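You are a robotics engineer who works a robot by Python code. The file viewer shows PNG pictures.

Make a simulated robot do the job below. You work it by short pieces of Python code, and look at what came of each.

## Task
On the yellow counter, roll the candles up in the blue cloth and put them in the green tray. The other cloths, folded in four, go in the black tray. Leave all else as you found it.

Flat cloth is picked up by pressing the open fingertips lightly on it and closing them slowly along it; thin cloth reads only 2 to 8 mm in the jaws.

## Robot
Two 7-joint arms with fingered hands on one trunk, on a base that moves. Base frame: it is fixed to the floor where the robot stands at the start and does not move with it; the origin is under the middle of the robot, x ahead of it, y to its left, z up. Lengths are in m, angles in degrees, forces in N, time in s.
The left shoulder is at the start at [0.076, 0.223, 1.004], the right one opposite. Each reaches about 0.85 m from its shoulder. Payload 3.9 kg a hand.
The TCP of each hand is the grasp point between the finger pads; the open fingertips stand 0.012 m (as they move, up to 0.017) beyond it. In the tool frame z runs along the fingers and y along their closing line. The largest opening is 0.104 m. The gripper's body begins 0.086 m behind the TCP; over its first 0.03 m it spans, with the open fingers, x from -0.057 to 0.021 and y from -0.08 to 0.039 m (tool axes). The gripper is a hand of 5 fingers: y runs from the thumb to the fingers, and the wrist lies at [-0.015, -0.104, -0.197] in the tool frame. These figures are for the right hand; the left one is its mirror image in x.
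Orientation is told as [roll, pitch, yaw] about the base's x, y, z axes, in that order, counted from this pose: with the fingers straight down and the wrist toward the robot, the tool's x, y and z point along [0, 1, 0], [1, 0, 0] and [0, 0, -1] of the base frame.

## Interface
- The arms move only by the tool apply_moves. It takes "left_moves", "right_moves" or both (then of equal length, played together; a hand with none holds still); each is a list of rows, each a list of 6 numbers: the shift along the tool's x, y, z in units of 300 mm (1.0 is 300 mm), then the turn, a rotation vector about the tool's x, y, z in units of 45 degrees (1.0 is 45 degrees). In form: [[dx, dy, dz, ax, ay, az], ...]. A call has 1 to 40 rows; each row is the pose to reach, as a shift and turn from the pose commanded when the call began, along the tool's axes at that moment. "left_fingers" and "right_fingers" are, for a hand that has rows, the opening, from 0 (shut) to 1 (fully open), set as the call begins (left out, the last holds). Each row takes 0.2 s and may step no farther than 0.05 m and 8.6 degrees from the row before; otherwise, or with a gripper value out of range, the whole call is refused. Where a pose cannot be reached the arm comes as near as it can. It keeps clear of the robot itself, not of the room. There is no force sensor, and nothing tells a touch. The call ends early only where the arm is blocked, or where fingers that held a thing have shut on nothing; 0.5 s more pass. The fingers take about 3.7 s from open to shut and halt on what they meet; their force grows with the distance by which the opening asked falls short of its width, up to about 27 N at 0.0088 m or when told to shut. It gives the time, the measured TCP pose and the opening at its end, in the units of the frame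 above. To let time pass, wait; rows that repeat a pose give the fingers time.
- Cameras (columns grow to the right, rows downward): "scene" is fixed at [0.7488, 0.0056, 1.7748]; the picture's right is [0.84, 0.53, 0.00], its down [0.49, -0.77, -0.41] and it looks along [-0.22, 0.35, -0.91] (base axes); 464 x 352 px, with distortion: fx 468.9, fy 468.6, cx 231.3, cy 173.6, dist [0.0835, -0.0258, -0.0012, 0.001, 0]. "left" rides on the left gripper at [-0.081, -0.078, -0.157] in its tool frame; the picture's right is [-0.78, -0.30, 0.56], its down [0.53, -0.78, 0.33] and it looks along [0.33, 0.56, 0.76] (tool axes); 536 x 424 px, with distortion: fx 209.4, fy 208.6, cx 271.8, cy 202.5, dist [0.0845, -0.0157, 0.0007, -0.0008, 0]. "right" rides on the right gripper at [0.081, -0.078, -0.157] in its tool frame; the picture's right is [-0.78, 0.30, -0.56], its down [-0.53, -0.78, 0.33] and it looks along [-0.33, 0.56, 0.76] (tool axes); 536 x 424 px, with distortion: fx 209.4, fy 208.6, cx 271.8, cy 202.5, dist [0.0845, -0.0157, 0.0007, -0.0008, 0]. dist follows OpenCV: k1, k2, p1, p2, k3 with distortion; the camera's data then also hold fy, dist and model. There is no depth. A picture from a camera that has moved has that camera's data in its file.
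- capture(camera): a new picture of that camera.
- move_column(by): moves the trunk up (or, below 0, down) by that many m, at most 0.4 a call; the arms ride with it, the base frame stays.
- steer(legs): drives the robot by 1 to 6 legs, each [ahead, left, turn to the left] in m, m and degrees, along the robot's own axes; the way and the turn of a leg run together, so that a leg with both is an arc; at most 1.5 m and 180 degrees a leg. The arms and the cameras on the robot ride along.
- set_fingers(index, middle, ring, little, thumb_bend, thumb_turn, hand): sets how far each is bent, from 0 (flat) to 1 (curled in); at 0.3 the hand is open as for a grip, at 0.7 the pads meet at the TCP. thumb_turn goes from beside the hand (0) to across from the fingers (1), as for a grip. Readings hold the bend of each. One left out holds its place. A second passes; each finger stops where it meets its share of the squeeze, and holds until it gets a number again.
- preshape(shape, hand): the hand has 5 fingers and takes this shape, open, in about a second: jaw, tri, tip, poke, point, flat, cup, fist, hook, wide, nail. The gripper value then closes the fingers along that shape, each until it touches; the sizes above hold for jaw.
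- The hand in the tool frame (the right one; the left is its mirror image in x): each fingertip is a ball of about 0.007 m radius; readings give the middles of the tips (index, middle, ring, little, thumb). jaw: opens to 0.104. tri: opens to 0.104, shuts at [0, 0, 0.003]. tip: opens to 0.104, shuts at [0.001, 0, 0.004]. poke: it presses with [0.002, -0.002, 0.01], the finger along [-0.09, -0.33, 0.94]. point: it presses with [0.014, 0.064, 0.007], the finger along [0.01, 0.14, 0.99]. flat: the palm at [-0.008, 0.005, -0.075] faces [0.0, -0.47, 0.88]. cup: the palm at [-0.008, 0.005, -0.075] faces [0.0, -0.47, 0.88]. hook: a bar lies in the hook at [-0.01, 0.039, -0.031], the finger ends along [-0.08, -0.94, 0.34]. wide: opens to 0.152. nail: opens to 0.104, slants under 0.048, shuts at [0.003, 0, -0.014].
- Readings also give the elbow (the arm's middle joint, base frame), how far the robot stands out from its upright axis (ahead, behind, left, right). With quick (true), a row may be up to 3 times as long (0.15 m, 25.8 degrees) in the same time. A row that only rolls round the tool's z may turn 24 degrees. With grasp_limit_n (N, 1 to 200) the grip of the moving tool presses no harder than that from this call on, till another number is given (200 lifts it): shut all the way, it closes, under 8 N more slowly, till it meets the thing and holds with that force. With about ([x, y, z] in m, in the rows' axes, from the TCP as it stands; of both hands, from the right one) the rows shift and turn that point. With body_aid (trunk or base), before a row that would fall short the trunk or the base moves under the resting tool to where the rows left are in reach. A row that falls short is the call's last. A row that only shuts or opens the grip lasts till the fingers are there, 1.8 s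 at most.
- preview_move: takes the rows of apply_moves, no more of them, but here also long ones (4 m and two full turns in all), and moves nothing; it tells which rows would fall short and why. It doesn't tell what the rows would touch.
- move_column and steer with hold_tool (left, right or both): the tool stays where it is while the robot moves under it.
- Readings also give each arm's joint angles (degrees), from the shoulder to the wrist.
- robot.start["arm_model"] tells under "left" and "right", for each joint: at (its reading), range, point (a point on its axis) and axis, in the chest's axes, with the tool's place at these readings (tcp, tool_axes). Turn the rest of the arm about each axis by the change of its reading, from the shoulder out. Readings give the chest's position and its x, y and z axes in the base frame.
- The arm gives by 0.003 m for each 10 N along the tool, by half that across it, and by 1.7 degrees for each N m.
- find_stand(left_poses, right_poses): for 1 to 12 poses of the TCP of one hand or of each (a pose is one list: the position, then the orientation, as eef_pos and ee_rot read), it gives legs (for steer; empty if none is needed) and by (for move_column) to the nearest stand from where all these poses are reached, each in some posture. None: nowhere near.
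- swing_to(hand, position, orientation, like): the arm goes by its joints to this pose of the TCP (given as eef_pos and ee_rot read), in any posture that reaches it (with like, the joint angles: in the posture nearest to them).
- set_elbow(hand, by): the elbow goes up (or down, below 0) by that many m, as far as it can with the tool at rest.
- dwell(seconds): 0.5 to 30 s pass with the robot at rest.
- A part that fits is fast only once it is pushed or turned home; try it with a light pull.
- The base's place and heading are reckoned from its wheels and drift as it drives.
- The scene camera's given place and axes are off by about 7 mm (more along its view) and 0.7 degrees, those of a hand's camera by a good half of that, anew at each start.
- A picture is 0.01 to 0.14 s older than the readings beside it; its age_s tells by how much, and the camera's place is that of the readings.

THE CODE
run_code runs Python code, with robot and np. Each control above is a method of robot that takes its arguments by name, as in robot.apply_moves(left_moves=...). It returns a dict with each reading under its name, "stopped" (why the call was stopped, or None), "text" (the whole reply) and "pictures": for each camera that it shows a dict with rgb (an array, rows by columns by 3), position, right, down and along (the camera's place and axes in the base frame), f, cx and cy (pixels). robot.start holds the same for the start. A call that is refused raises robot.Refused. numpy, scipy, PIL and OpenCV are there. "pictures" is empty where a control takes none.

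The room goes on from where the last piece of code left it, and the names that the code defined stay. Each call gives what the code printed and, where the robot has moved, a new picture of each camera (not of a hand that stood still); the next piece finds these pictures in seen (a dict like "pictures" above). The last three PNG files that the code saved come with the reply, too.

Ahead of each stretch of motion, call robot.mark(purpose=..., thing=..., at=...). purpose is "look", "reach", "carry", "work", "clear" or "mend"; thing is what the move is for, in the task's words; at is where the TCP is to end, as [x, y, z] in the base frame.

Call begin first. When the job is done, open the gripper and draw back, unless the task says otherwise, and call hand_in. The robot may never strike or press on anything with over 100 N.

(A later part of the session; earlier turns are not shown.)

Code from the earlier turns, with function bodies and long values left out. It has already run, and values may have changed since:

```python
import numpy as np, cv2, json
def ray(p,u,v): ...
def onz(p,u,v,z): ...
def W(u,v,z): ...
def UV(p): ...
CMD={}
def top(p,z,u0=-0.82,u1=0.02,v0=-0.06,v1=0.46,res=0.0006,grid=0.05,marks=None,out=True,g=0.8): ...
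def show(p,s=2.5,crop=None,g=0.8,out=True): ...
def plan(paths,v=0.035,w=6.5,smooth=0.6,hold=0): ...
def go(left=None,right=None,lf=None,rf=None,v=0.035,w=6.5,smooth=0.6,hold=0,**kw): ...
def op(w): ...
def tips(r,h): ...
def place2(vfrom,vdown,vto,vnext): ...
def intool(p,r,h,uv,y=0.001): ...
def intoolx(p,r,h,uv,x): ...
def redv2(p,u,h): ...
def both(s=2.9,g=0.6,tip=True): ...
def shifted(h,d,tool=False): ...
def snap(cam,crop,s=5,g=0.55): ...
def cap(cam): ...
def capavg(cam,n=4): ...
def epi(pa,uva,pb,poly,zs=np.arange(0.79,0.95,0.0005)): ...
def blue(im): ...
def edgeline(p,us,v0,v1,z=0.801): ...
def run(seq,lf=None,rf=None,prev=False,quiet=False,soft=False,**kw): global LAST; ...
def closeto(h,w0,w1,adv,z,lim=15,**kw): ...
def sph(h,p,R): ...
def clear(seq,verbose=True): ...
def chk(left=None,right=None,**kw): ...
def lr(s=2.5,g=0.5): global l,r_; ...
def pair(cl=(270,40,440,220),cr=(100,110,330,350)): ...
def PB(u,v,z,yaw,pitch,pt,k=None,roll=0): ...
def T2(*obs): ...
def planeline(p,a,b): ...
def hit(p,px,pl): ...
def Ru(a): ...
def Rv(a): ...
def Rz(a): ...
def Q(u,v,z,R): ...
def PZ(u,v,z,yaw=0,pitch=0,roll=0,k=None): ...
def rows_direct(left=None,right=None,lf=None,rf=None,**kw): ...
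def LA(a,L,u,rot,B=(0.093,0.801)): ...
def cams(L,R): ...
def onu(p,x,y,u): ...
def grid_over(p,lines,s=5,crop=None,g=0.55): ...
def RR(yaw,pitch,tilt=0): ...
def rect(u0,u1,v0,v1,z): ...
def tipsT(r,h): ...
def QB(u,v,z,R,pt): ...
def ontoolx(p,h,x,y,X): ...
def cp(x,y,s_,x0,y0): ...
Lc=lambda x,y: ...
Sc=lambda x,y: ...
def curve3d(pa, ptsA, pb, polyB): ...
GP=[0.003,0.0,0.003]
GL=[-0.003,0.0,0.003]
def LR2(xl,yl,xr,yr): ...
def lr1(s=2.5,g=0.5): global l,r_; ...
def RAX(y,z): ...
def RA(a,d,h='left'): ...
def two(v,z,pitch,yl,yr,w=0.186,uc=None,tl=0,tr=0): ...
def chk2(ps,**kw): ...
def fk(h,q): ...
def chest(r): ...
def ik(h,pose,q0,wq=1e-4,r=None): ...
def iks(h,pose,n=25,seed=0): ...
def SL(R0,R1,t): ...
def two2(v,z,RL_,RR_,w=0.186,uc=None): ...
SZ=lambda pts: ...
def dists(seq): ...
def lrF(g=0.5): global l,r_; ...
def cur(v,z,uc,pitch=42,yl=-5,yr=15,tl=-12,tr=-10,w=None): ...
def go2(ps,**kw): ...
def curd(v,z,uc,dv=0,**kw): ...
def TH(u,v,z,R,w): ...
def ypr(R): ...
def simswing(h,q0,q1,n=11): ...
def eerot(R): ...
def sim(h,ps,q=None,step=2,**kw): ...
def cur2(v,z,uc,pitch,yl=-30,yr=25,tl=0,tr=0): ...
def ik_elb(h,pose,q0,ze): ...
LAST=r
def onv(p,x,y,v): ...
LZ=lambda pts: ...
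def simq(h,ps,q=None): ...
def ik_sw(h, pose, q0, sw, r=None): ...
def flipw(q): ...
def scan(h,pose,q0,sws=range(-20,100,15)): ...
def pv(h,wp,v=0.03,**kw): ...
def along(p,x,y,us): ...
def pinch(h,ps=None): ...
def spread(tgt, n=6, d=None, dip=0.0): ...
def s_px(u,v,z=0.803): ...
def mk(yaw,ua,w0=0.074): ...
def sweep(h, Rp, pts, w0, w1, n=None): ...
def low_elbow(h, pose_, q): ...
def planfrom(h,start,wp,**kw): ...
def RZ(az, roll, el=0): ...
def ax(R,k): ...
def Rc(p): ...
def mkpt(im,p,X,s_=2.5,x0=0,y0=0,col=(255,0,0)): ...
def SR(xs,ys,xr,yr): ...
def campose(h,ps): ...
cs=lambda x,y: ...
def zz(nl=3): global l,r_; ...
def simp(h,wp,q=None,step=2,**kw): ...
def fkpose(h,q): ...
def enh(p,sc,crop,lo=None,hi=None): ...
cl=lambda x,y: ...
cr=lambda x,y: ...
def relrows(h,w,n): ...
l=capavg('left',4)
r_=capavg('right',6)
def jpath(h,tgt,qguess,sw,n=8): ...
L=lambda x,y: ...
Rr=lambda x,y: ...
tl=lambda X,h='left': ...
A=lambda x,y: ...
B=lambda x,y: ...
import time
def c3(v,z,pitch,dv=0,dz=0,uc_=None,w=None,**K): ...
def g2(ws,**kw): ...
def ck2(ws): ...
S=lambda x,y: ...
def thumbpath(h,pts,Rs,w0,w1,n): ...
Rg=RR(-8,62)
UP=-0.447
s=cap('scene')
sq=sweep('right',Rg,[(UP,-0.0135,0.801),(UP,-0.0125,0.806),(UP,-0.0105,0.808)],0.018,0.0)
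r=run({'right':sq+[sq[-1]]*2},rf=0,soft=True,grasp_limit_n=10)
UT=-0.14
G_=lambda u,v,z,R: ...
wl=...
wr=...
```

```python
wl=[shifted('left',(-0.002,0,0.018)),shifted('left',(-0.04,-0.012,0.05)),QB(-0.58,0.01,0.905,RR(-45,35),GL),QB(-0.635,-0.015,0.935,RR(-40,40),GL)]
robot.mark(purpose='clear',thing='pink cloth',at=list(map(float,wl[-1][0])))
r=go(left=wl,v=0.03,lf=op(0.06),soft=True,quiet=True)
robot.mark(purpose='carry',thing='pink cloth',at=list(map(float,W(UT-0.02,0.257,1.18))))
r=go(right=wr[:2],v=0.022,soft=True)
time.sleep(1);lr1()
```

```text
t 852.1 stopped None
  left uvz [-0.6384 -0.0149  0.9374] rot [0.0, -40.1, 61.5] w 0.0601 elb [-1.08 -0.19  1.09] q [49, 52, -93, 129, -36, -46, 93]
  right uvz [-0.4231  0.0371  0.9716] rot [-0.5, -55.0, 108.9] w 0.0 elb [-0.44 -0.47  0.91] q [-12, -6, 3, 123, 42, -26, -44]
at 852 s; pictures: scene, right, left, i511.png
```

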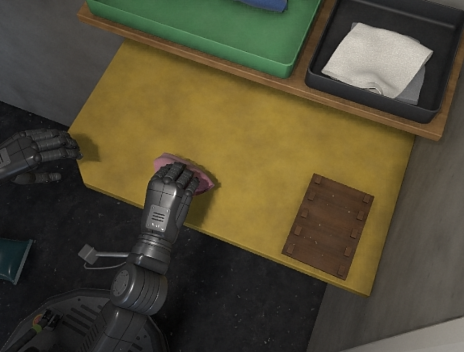

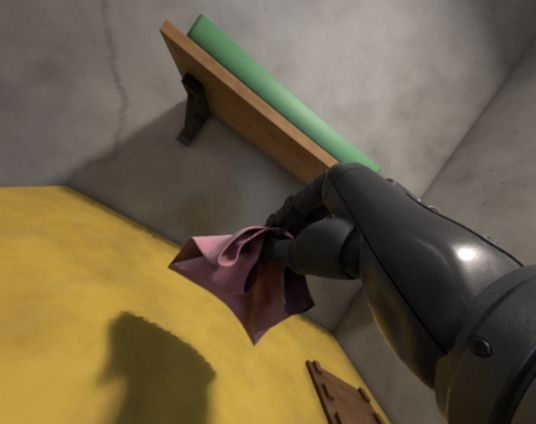

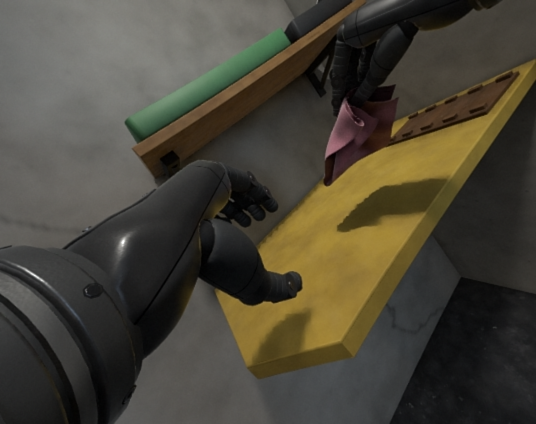

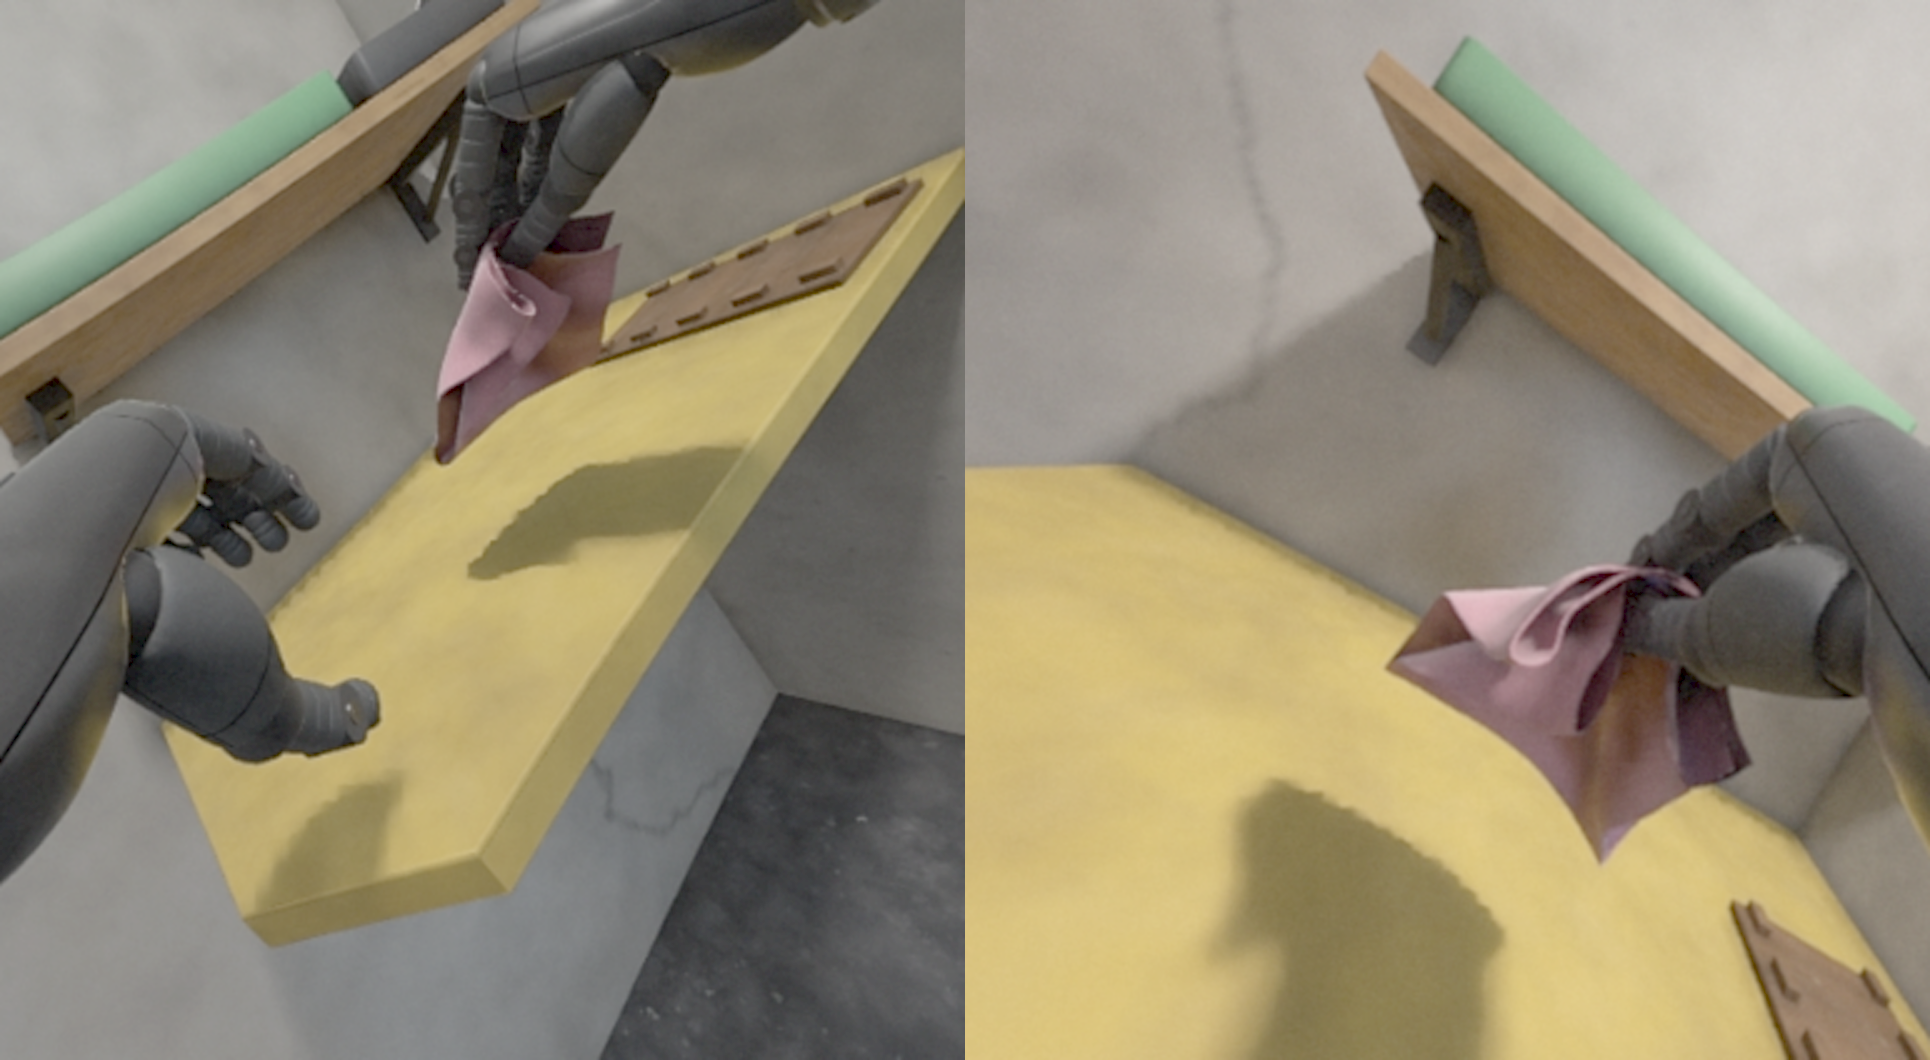

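```python
pp=pinch('right');print(pp)
for n_,q in dict(farL=(440,462,1388,668),farR=(595,365,1602,863),upL=(528,315,1530,665),loL=(570,297,1582,733),upR=(613,213,1750,765),loR=(621,243,1685,785),mid=(505,412,1510,745)).items():
    X,e=LR2(*q);print(n_,np.round(X-pp,3),e)
s=cap('scene');top(s,1.16,-0.3,0.0,0.15,0.43,0.0004)
```

```text
[-0.425  0.04   0.97 ]
farL [-0.062  0.045 -0.076] [0.0053, 0.0053]
farR [ 0.043  0.003 -0.086] [0.0018, 0.0018]
upL [-0.031 -0.039 -0.02 ] [0.0031, 0.0031]
loL [-0.01  -0.046 -0.027] [0.003, 0.003]
upR [ 0.033 -0.053 -0.009] [0.0029, 0.0029]
loR [ 0.015 -0.061 -0.02 ] [0.0022, 0.0022]
mid [-0.003  0.038 -0.08 ] [0.0034, 0.0034]
at 852 s; pictures: top512.png
```

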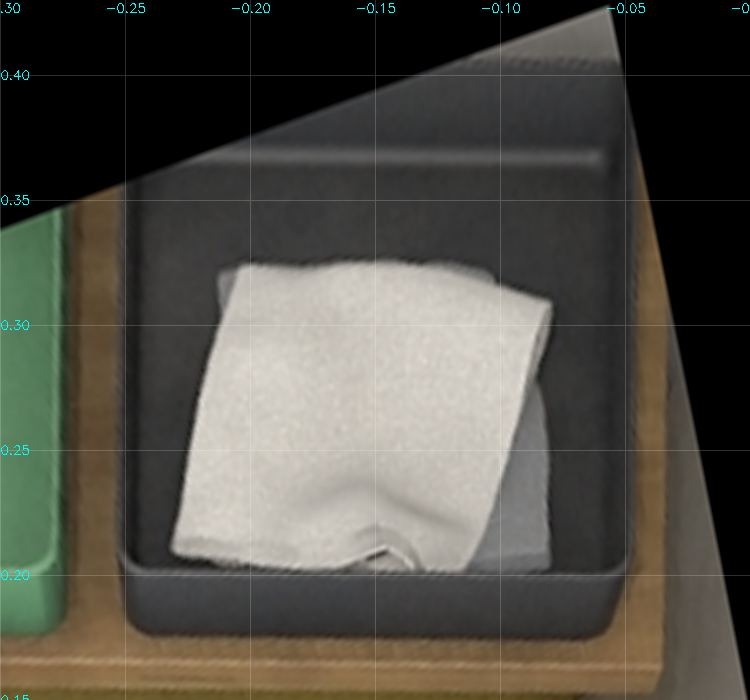

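```python
wr2=wr[2:]+[G_(UT,0.315,1.275,RR(-1,40))]
print(pv('right',wr2));clear(plan({'right':wr2}));simp('right',wr2,step=4)
ok='every' in pv('right',wr2)[1]
if ok:
    r=go(right=wr2,v=0.028,soft=True)
    time.sleep(0.8);r_=cap('right');s=cap('scene');show(r_,2.5,(100,100,436,424),0.5);show(s,5,(290,0,464,150),0.6)
```

```text
(22, 'every row is in reach\nright ')
clear {}
   [-9, -7, 5, 125, 39, -32, -41] 0.0 [-0.44 -0.45  0.91]
   [16, 0, 14, 131, 32, -67, -21] 0.0 [-0.39 -0.32  0.93]
   [42, 12, 17, 121, 34, -86, -12] 0.0 [-0.31 -0.2   1.01]
   [63, 20, 14, 95, 30, -86, -14] 0.0 [-0.26 -0.16  1.11]
   [77, 21, 10, 57, 27, -65, -25] 0.0 [-0.25 -0.13  1.19]
   [84, 20, 9, 38, 29, -53, -32] 0.0 [-0.26 -0.13  1.22]
t 858.4 stopped None
  left uvz [-0.6371 -0.0136  0.9369] rot [0.0, -40.0, 61.5] w 0.0601 elb [-1.08 -0.19  1.09] q [49, 52, -93, 129, -36, -46, 93]
  right uvz [-0.1363  0.3125  1.2776] rot [-0.1, -40.0, 100.2] w 0.0 elb [-0.24 -0.14  1.21] q [82, 25, -5, 42, 39, -51, -24]
at 859 s; pictures: scene, right, im513.png, im514.png
```

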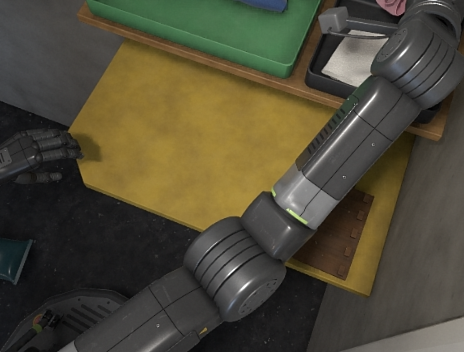

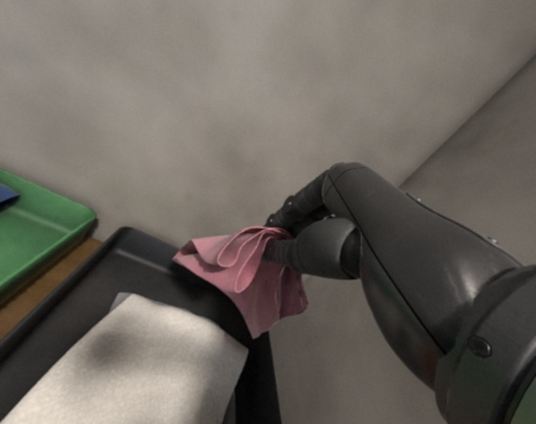

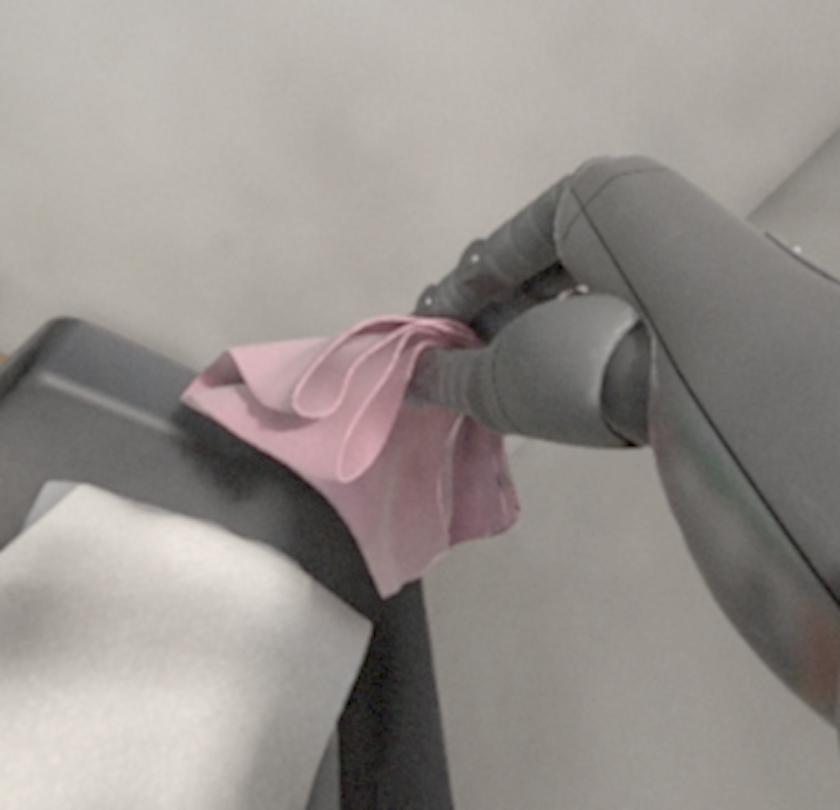

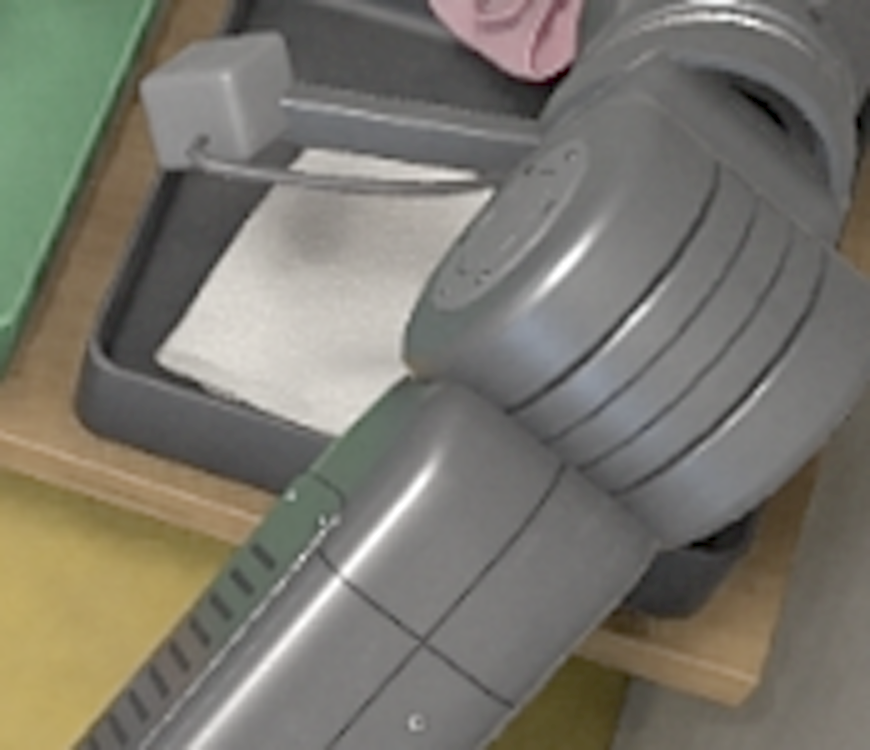

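```python
Cc=lambda x,y:cp(x,y,2.5,100,100); Ss=lambda x,y:cp(x,y,5,290,0)
def ondist(p,x,y,c,d):
    o,dv=ray(p,x,y);a_=UV(o);b_=UV(o+dv)-a_;b_/=np.linalg.norm(b_);t=(c-a_)@b_;h2=d*d-np.sum((a_+t*b_-c)**2)
    return np.round(a_+(t+np.sqrt(max(h2,0)))*b_,3)
pp=pinch('right')
print('farL',ondist(r_,*Cc(181,400),pp,0.108),'farR',ondist(r_,*Cc(385,598),pp,0.10))
print('white farL',T2((r_,*Cc(85,484)),(s,*Ss(303,149))))
for z_ in (1.15,1.16): print('white farR',np.round(UV(onz(r_,*Cc(373,626),z_)),3) if True else '')
print('loL',T2((r_,*Cc(345,482)),(s,*Ss(535,78))))
print('upL',T2((r_,*Cc(310,417)),(s,*Ss(487,22))))
lay=[G_(UT,0.331,1.25,RR(5,44)),G_(UT,0.325,1.232,RR(6,45)),G_(UT,0.305,1.218,RR(6,45)),G_(UT,0.28,1.208,RR(6,42))]
print(pv('right',lay));clear(plan({'right':lay}));simp('right',lay,step=1)
```

```text
farL [-0.194  0.349  1.188] farR [-0.094  0.295  1.188]
white farL (array([-0.2108,  0.2894,  1.1873]), [0.0069, 0.0069])
white farR [-0.071  0.314  1.15 ]
white farR [-0.078  0.306  1.16 ]
loL (array([-0.1567,  0.2681,  1.2511]), [0.0001, 0.0001])
upL (array([-0.1748,  0.2738,  1.2603]), [0.0004, 0.0004])
(5, 'every row is in reach\nright ')
clear {('right', 'wall'): (0.032, 3, 0), ('right', 'trayfront'): (0.031, 4, 9)}
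   [83, 24, -3, 37, 43, -48, -31] 0.0 [-0.24 -0.14  1.21]
   [81, 24, 0, 35, 50, -47, -40] 0.0 [-0.24 -0.14  1.21]
   [75, 25, 1, 41, 53, -48, -41] 0.0 [-0.23 -0.14  1.18]
   [69, 27, 2, 50, 52, -51, -37] 0.0 [-0.22 -0.16  1.15]
   [67, 28, 2, 55, 51, -54, -34] 0.0 [-0.22 -0.16  1.14]
   [67, 28, 2, 55, 51, -54, -34] 0.0 [-0.22 -0.16  1.14]
at 859 s; pictures: scene
```

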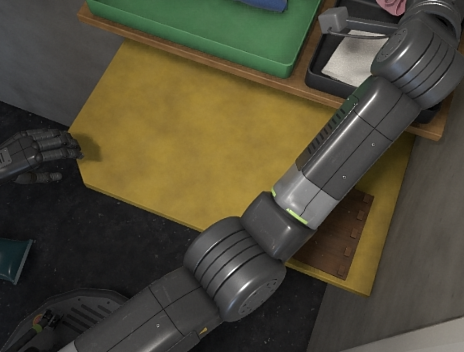

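```python
lay=[G_(UT,0.331,1.254,RR(5,44)),G_(UT,0.324,1.24,RR(6,45)),G_(UT,0.296,1.232,RR(6,45)),G_(UT,0.268,1.214,RR(6,42))]
t=pv('right',lay);print(t);clear(plan({'right':lay}))
if 'every' in t[1]:
    r=go(right=lay,v=0.012,smooth=0.45,soft=True)
    time.sleep(0.5);r_=cap('right');s=cap('scene');show(r_,3,(80,140,380,424),0.5);show(s,5,(290,0,464,150),0.6)
```

```text
(5, 'every row is in reach\nright ')
clear {('right', 'wall'): (0.032, 3, 0)}
t 861.0 stopped None
  left uvz [-0.6369 -0.0138  0.9369] rot [0.0, -40.0, 61.5] w 0.0601 elb [-1.08 -0.19  1.09] q [49, 52, -93, 129, -36, -46, 93]
  right uvz [-0.1365  0.2661  1.2163] rot [0.3, -41.9, 107.3] w 0.0 elb [-0.21 -0.17  1.13] q [65, 29, 2, 60, 51, -56, -30]
at 861 s; pictures: scene, right, im515.png, im516.png
```

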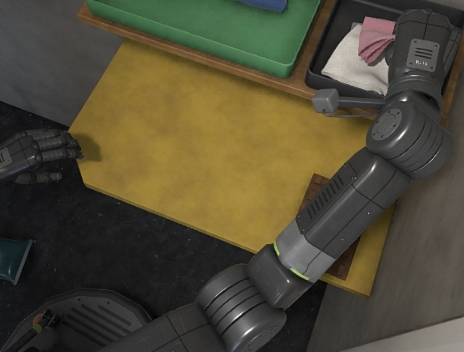

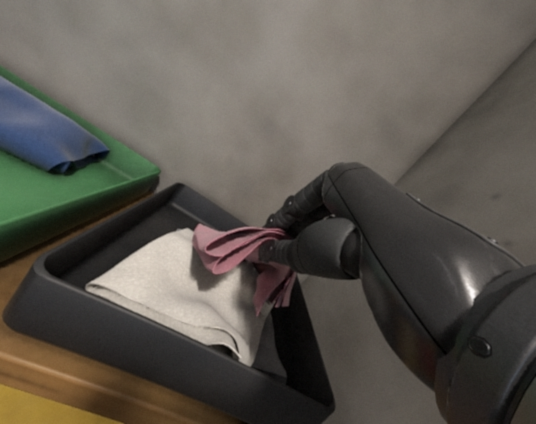

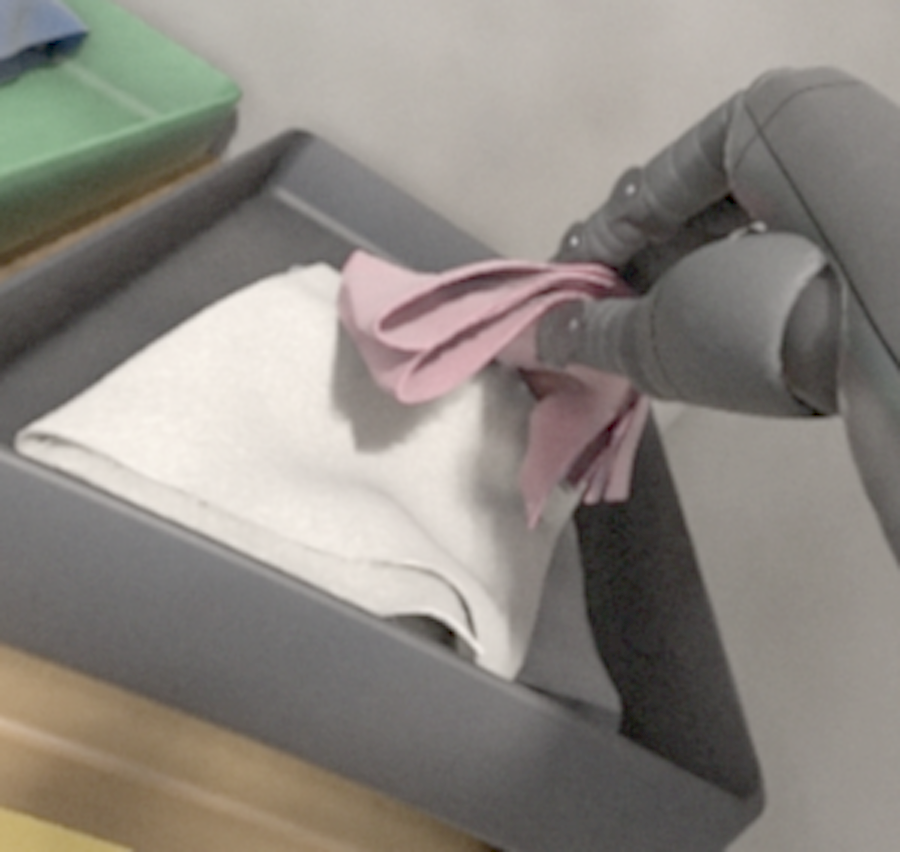

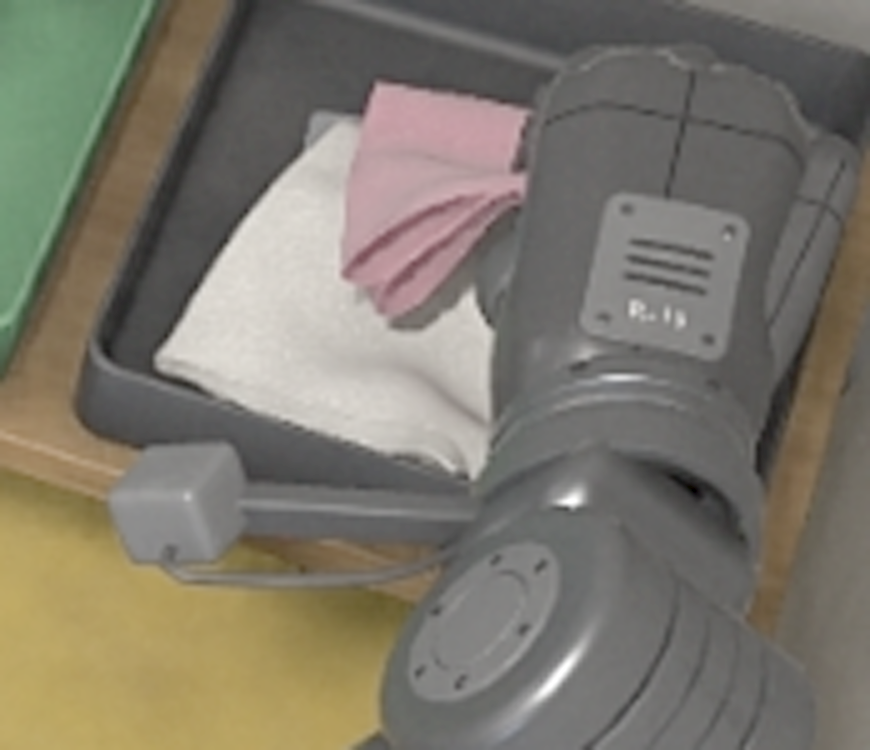

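```python
Cc=lambda x,y:cp(x,y,3,80,140)
pp=pinch('right');print(pp)
for d_ in (0.06,0.07,0.08): print(d_,'low corner',ondist(r_,*Cc(533,526),pp,d_),'others',ondist(r_,*Cc(590,502),pp,d_),ondist(r_,*Cc(628,500),pp,d_))
print('farL',T2((r_,*Cc(357,251)),(s,*Ss(376,82))))
print('upL',T2((r_,*Cc(378,333)),(s,*Ss(343,275))),'loL',T2((r_,*Cc(403,400)),(s,*Ss(388,320))))
print('white nearL',T2((r_,*Cc(17,442)),(s,*Ss(156,362))))
print(np.round([UV(t) for t in tips(LAST,'right')],3))
r_=capavg('right',4);enh(r_,9,(180,205,310,345),lo=10,hi=200)
```

```text
[-0.14   0.268  1.214]
0.06 low corner [-0.119  0.238  1.167] others [-0.101  0.252  1.171] [-0.094  0.249  1.181]
0.07 low corner [-0.109  0.255  1.153] others [-0.093  0.265  1.163] [-0.084  0.262  1.172]
0.08 low corner [-0.102  0.266  1.144] others [-0.086  0.275  1.155] [-0.077  0.273  1.165]
farL (array([-0.1983,  0.3464,  1.1533]), [0.0008, 0.0008])
upL (array([-0.1865,  0.2286,  1.1989]), [0.0003, 0.0003]) loL (array([-0.1705,  0.2294,  1.1857]), [0.0012, 0.0012])
white nearL (array([-0.2324,  0.2199,  1.1442]), [0.0008, 0.0008])
[[-0.144  0.274  1.218]
 [-0.126  0.275  1.215]
 [-0.109  0.269  1.216]
 [-0.094  0.264  1.226]
 [-0.136  0.265  1.208]]
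at 861 s; pictures: i517.png
```

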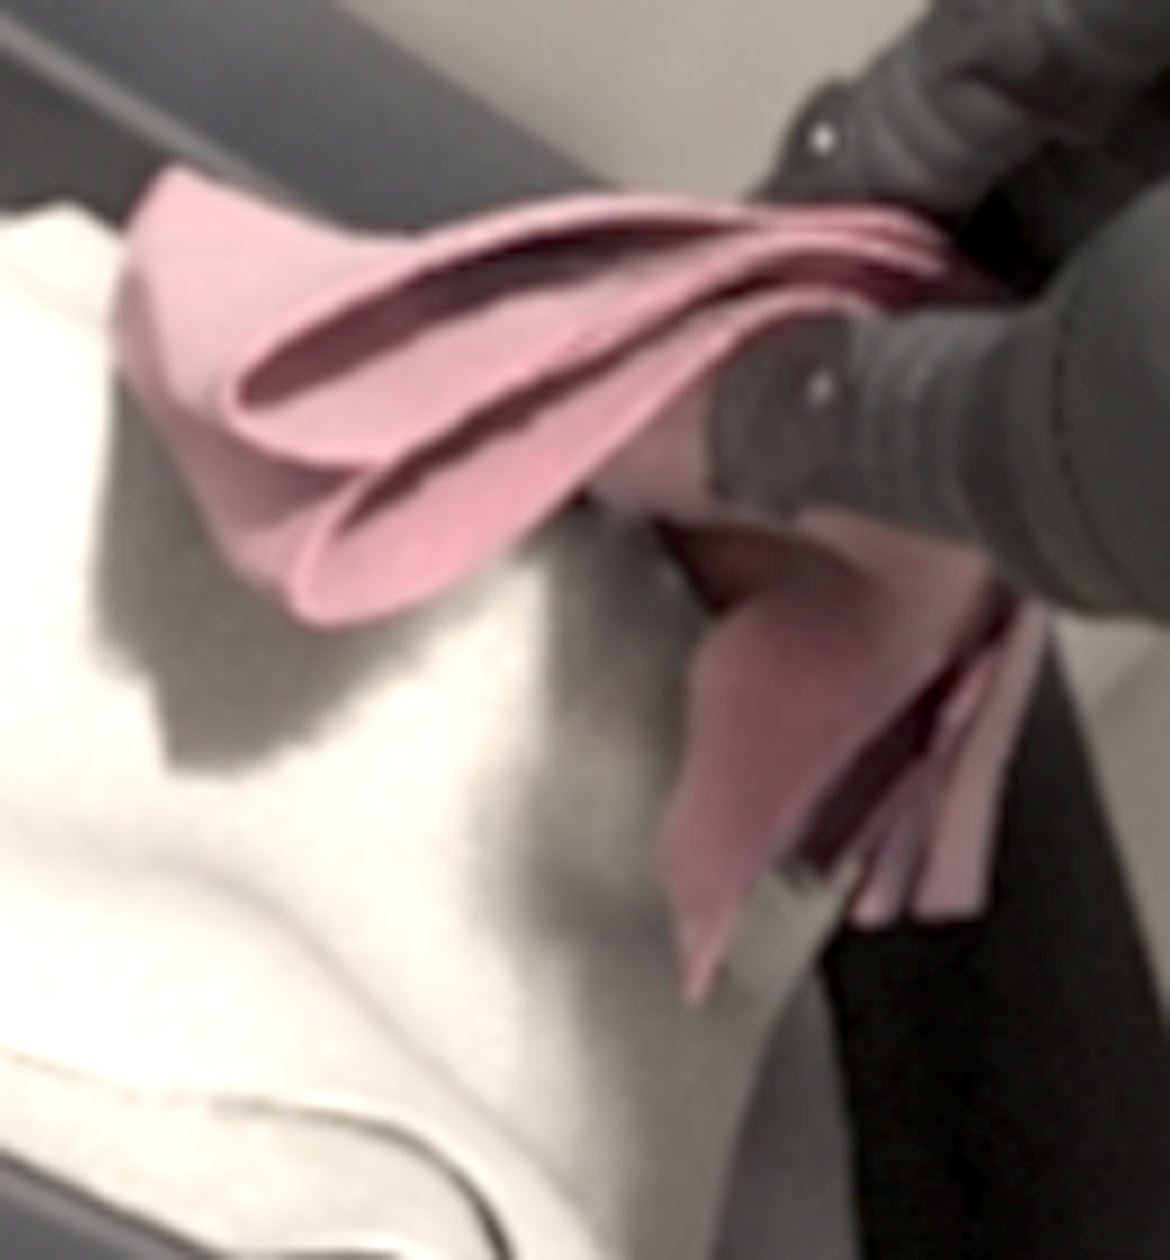

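```python
lay=[G_(UT-0.004,0.266,1.216,RR(6,34,6)),G_(UT-0.014,0.264,1.211,RR(6,24,12))]
t=pv('right',lay);print(t);clear(plan({'right':lay}));simp('right',lay)
if 'every' in t[1]:
    r=go(right=lay,v=0.012,smooth=0.45,soft=True)
    time.sleep(0.5);r_=capavg('right',2);s=cap('scene');enh(r_,5,(120,170,340,390),lo=10,hi=200);show(s,5,(290,0,464,150),0.6)
```

```text
(5, 'every row is in reach\nright ')
clear {}
   [67, 29, 0, 58, 49, -57, -30] 0.0 [-0.21 -0.17  1.14]
   [72, 29, -6, 56, 42, -64, -28] 0.0 [-0.22 -0.16  1.17]
   [76, 28, -11, 53, 36, -69, -26] 0.0 [-0.22 -0.15  1.18]
   [76, 28, -11, 53, 36, -69, -26] 0.0 [-0.22 -0.15  1.18]
t 862.7 stopped None
  left uvz [-0.6371 -0.0136  0.9369] rot [0.0, -40.0, 61.5] w 0.0601 elb [-1.08 -0.19  1.09] q [49, 52, -93, 129, -36, -46, 93]
  right uvz [-0.1518  0.2629  1.2145] rot [-13.0, -22.1, 112.5] w 0.0 elb [-0.22 -0.15  1.18] q [76, 28, -12, 54, 37, -70, -26]
at 863 s; pictures: scene, right, i518.png, im519.png
```

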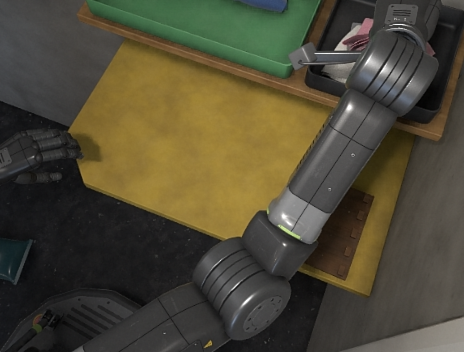

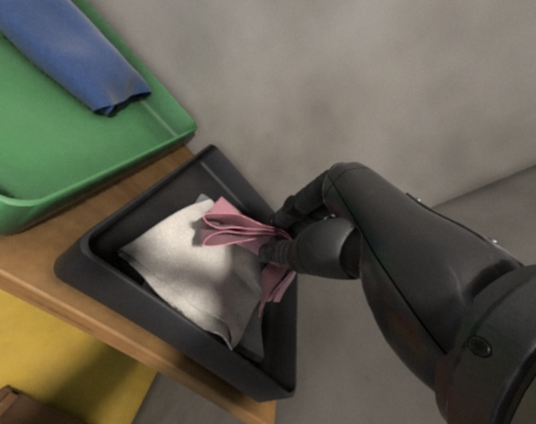

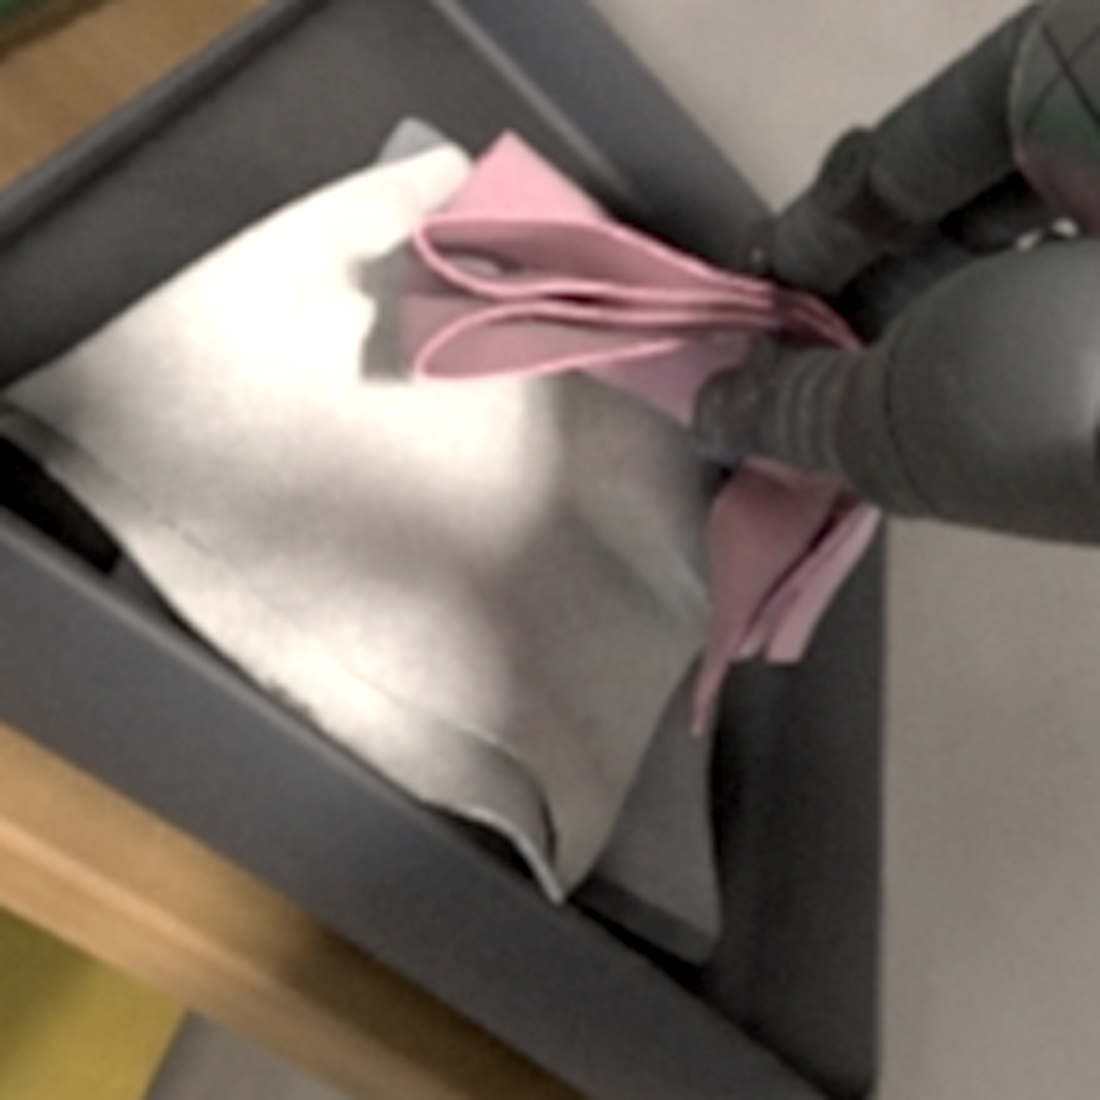

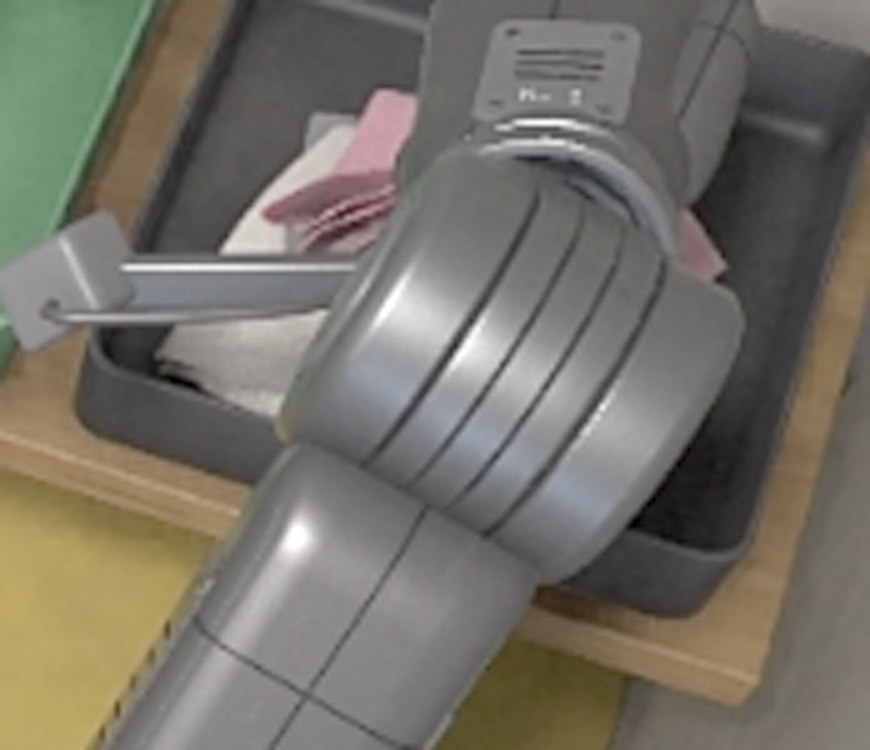

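```python
Cc=lambda x,y:cp(x,y,5,120,170)
pp=pinch('right');print(pp)
for d_ in (0.06,0.07,0.08): print(d_,'low corner',ondist(r_,*Cc(697,738),pp,d_),'others',ondist(r_,*Cc(735,658),pp,d_),ondist(r_,*Cc(800,660),pp,d_))
print('top corner',T2((r_,*Cc(800,660)),(s,*Ss(727,270))))
print('farL',T2((r_,*Cc(508,131)),(s,*Ss(378,88))))
print('upL',T2((r_,*Cc(414,235)),(s,*Ss(263,215))))
print('white kink',[np.round(UV(onz(r_,*Cc(707,622),z_)),3) for z_ in (1.15,1.16)],'white nearR',[np.round(UV(onz(r_,*Cc(562,902),z_)),3) for z_ in (1.15,1.16)])
top(r_,1.152,-0.27,-0.03,0.18,0.40,0.0003,grid=0.025,g=0.5)
```

```text
[-0.154  0.264  1.211]
0.06 low corner [-0.127  0.217  1.186] others [-0.11   0.244  1.175] [-0.103  0.244  1.186]
0.07 low corner [-0.11   0.231  1.168] others [-0.101  0.252  1.166] [-0.094  0.252  1.177]
0.08 low corner [-0.1    0.239  1.158] others [-0.094  0.259  1.159] [-0.085  0.26   1.17 ]
top corner (array([-0.0784,  0.2765,  1.1718]), [0.0131, 0.0131])
farL (array([-0.1968,  0.3479,  1.15  ]), [0.0007, 0.0007])
upL (array([-0.2151,  0.2391,  1.2018]), [0.0001, 0.0001])
white kink [array([-0.096,  0.269,  1.15 ]), array([-0.105,  0.26 ,  1.16 ])] white nearR [array([-0.116,  0.206,  1.15 ]), array([-0.124,  0.2  ,  1.16 ])]
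at 863 s; pictures: top520.png
```

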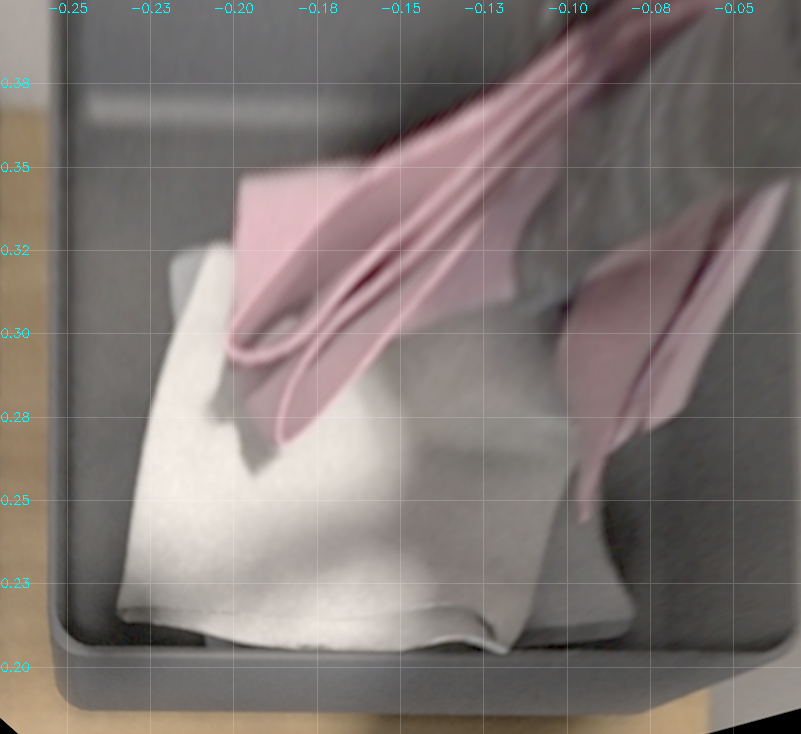

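```python
lay=[G_(UT-0.02,0.263,1.195,RR(6,22,12)),G_(UT-0.019,0.261,1.182,RR(6,21,9)),G_(UT-0.013,0.259,1.173,RR(6,20,5))]
t=pv('right',lay);print(t);clear(plan({'right':lay}))
if 'every' in t[1]:
    r=go(right=lay,v=0.008,smooth=0.45,soft=True)
    time.sleep(0.5);r_=capavg('right',2);s=cap('scene');enh(r_,5,(120,150,340,370),lo=10,hi=200);show(s,5,(290,0,464,150),0.6)
```

```text
(3, 'every row is in reach\nright ')
clear {('right', 'trayfront'): (0.014, 2, 9)}
t 864.5 stopped None
  left uvz [-0.637  -0.0136  0.9369] rot [0.0, -40.0, 61.5] w 0.0601 elb [-1.08 -0.19  1.09] q [49, 52, -93, 129, -36, -46, 93]
  right uvz [-0.1498  0.2576  1.1761] rot [-5.3, -19.5, 109.4] w 0.0 elb [-0.22 -0.15  1.17] q [74, 28, -9, 51, 39, -71, -25]
at 865 s; pictures: scene, right, i521.png, im522.png
```

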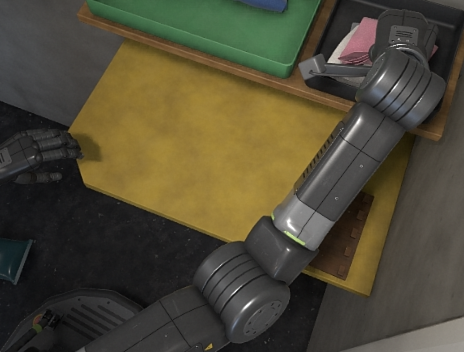

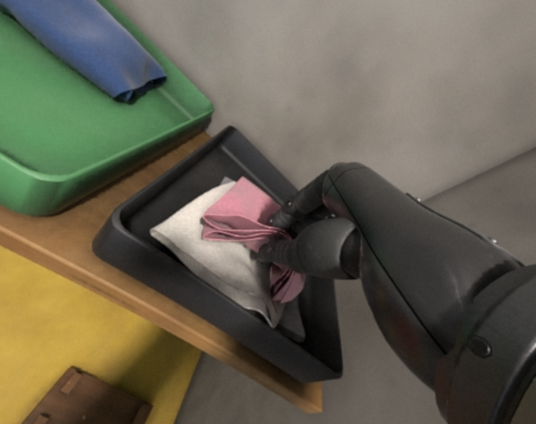

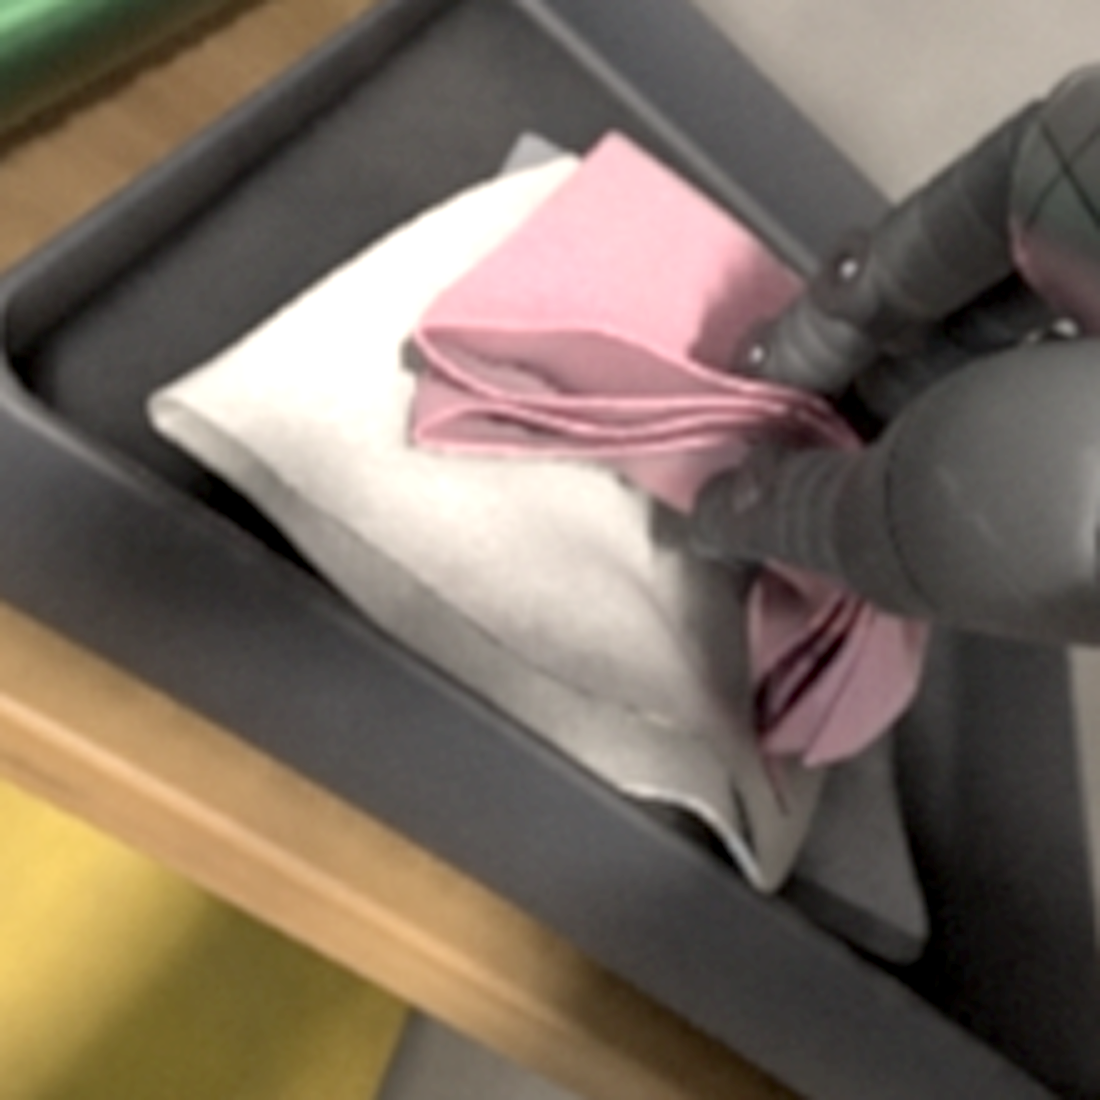

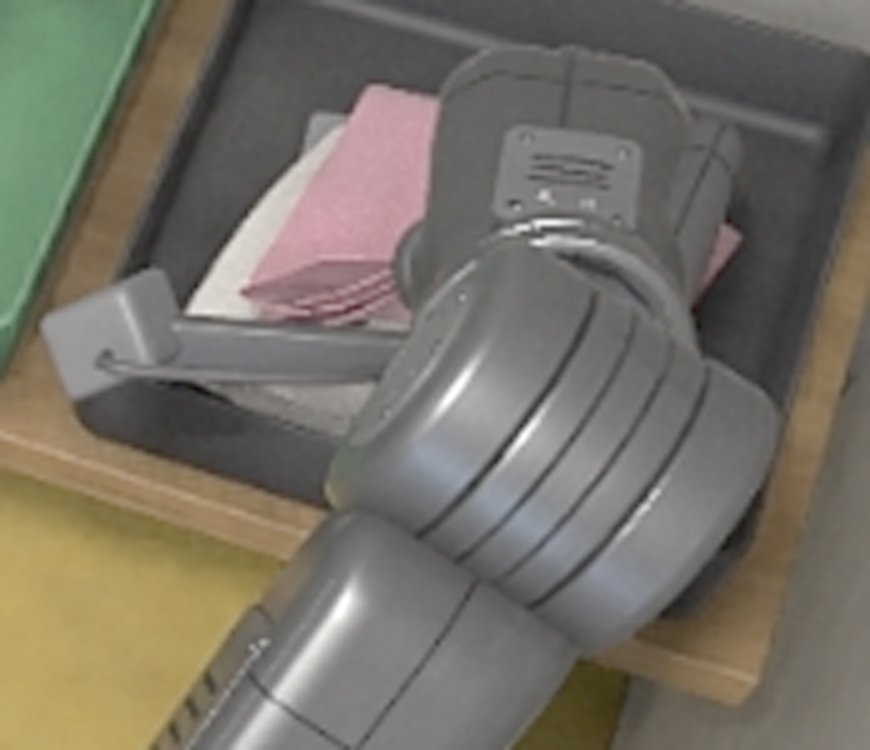

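```python
Cc=lambda x,y:cp(x,y,5,120,150)
pp=pinch('right');print(pp)
for n_,q in dict(low=(787,812),c2=(765,745),c3=(805,765),side=(920,680)).items():
    print(n_,[np.round(UV(onz(r_,*Cc(*q),z_)),3).tolist() for z_ in (1.15,1.16,1.17)])
print('farL',T2((r_,*Cc(615,131)),(s,*Ss(372,85))),'upL',T2((r_,*Cc(416,333)),(s,*Ss(241,293))))
r_=capavg('right',6);enh(r_,14,(245,235,325,335),lo=10,hi=120)
```

```text
[-0.153  0.259  1.173]
low [[-0.112, 0.221, 1.15], [-0.121, 0.214, 1.16], [-0.129, 0.207, 1.17]]
c2 [[-0.12, 0.229, 1.15], [-0.128, 0.222, 1.16], [-0.135, 0.214, 1.17]]
c3 [[-0.11, 0.231, 1.15], [-0.118, 0.223, 1.16], [-0.127, 0.215, 1.17]]
side [[-0.081, 0.266, 1.15], [-0.091, 0.255, 1.16], [-0.102, 0.245, 1.17]]
farL (array([-0.1996,  0.3479,  1.1507]), [0.0013, 0.0013]) upL (array([-0.214 ,  0.2342,  1.172 ]), [0.0006, 0.0006])
at 865 s; pictures: i523.png
```

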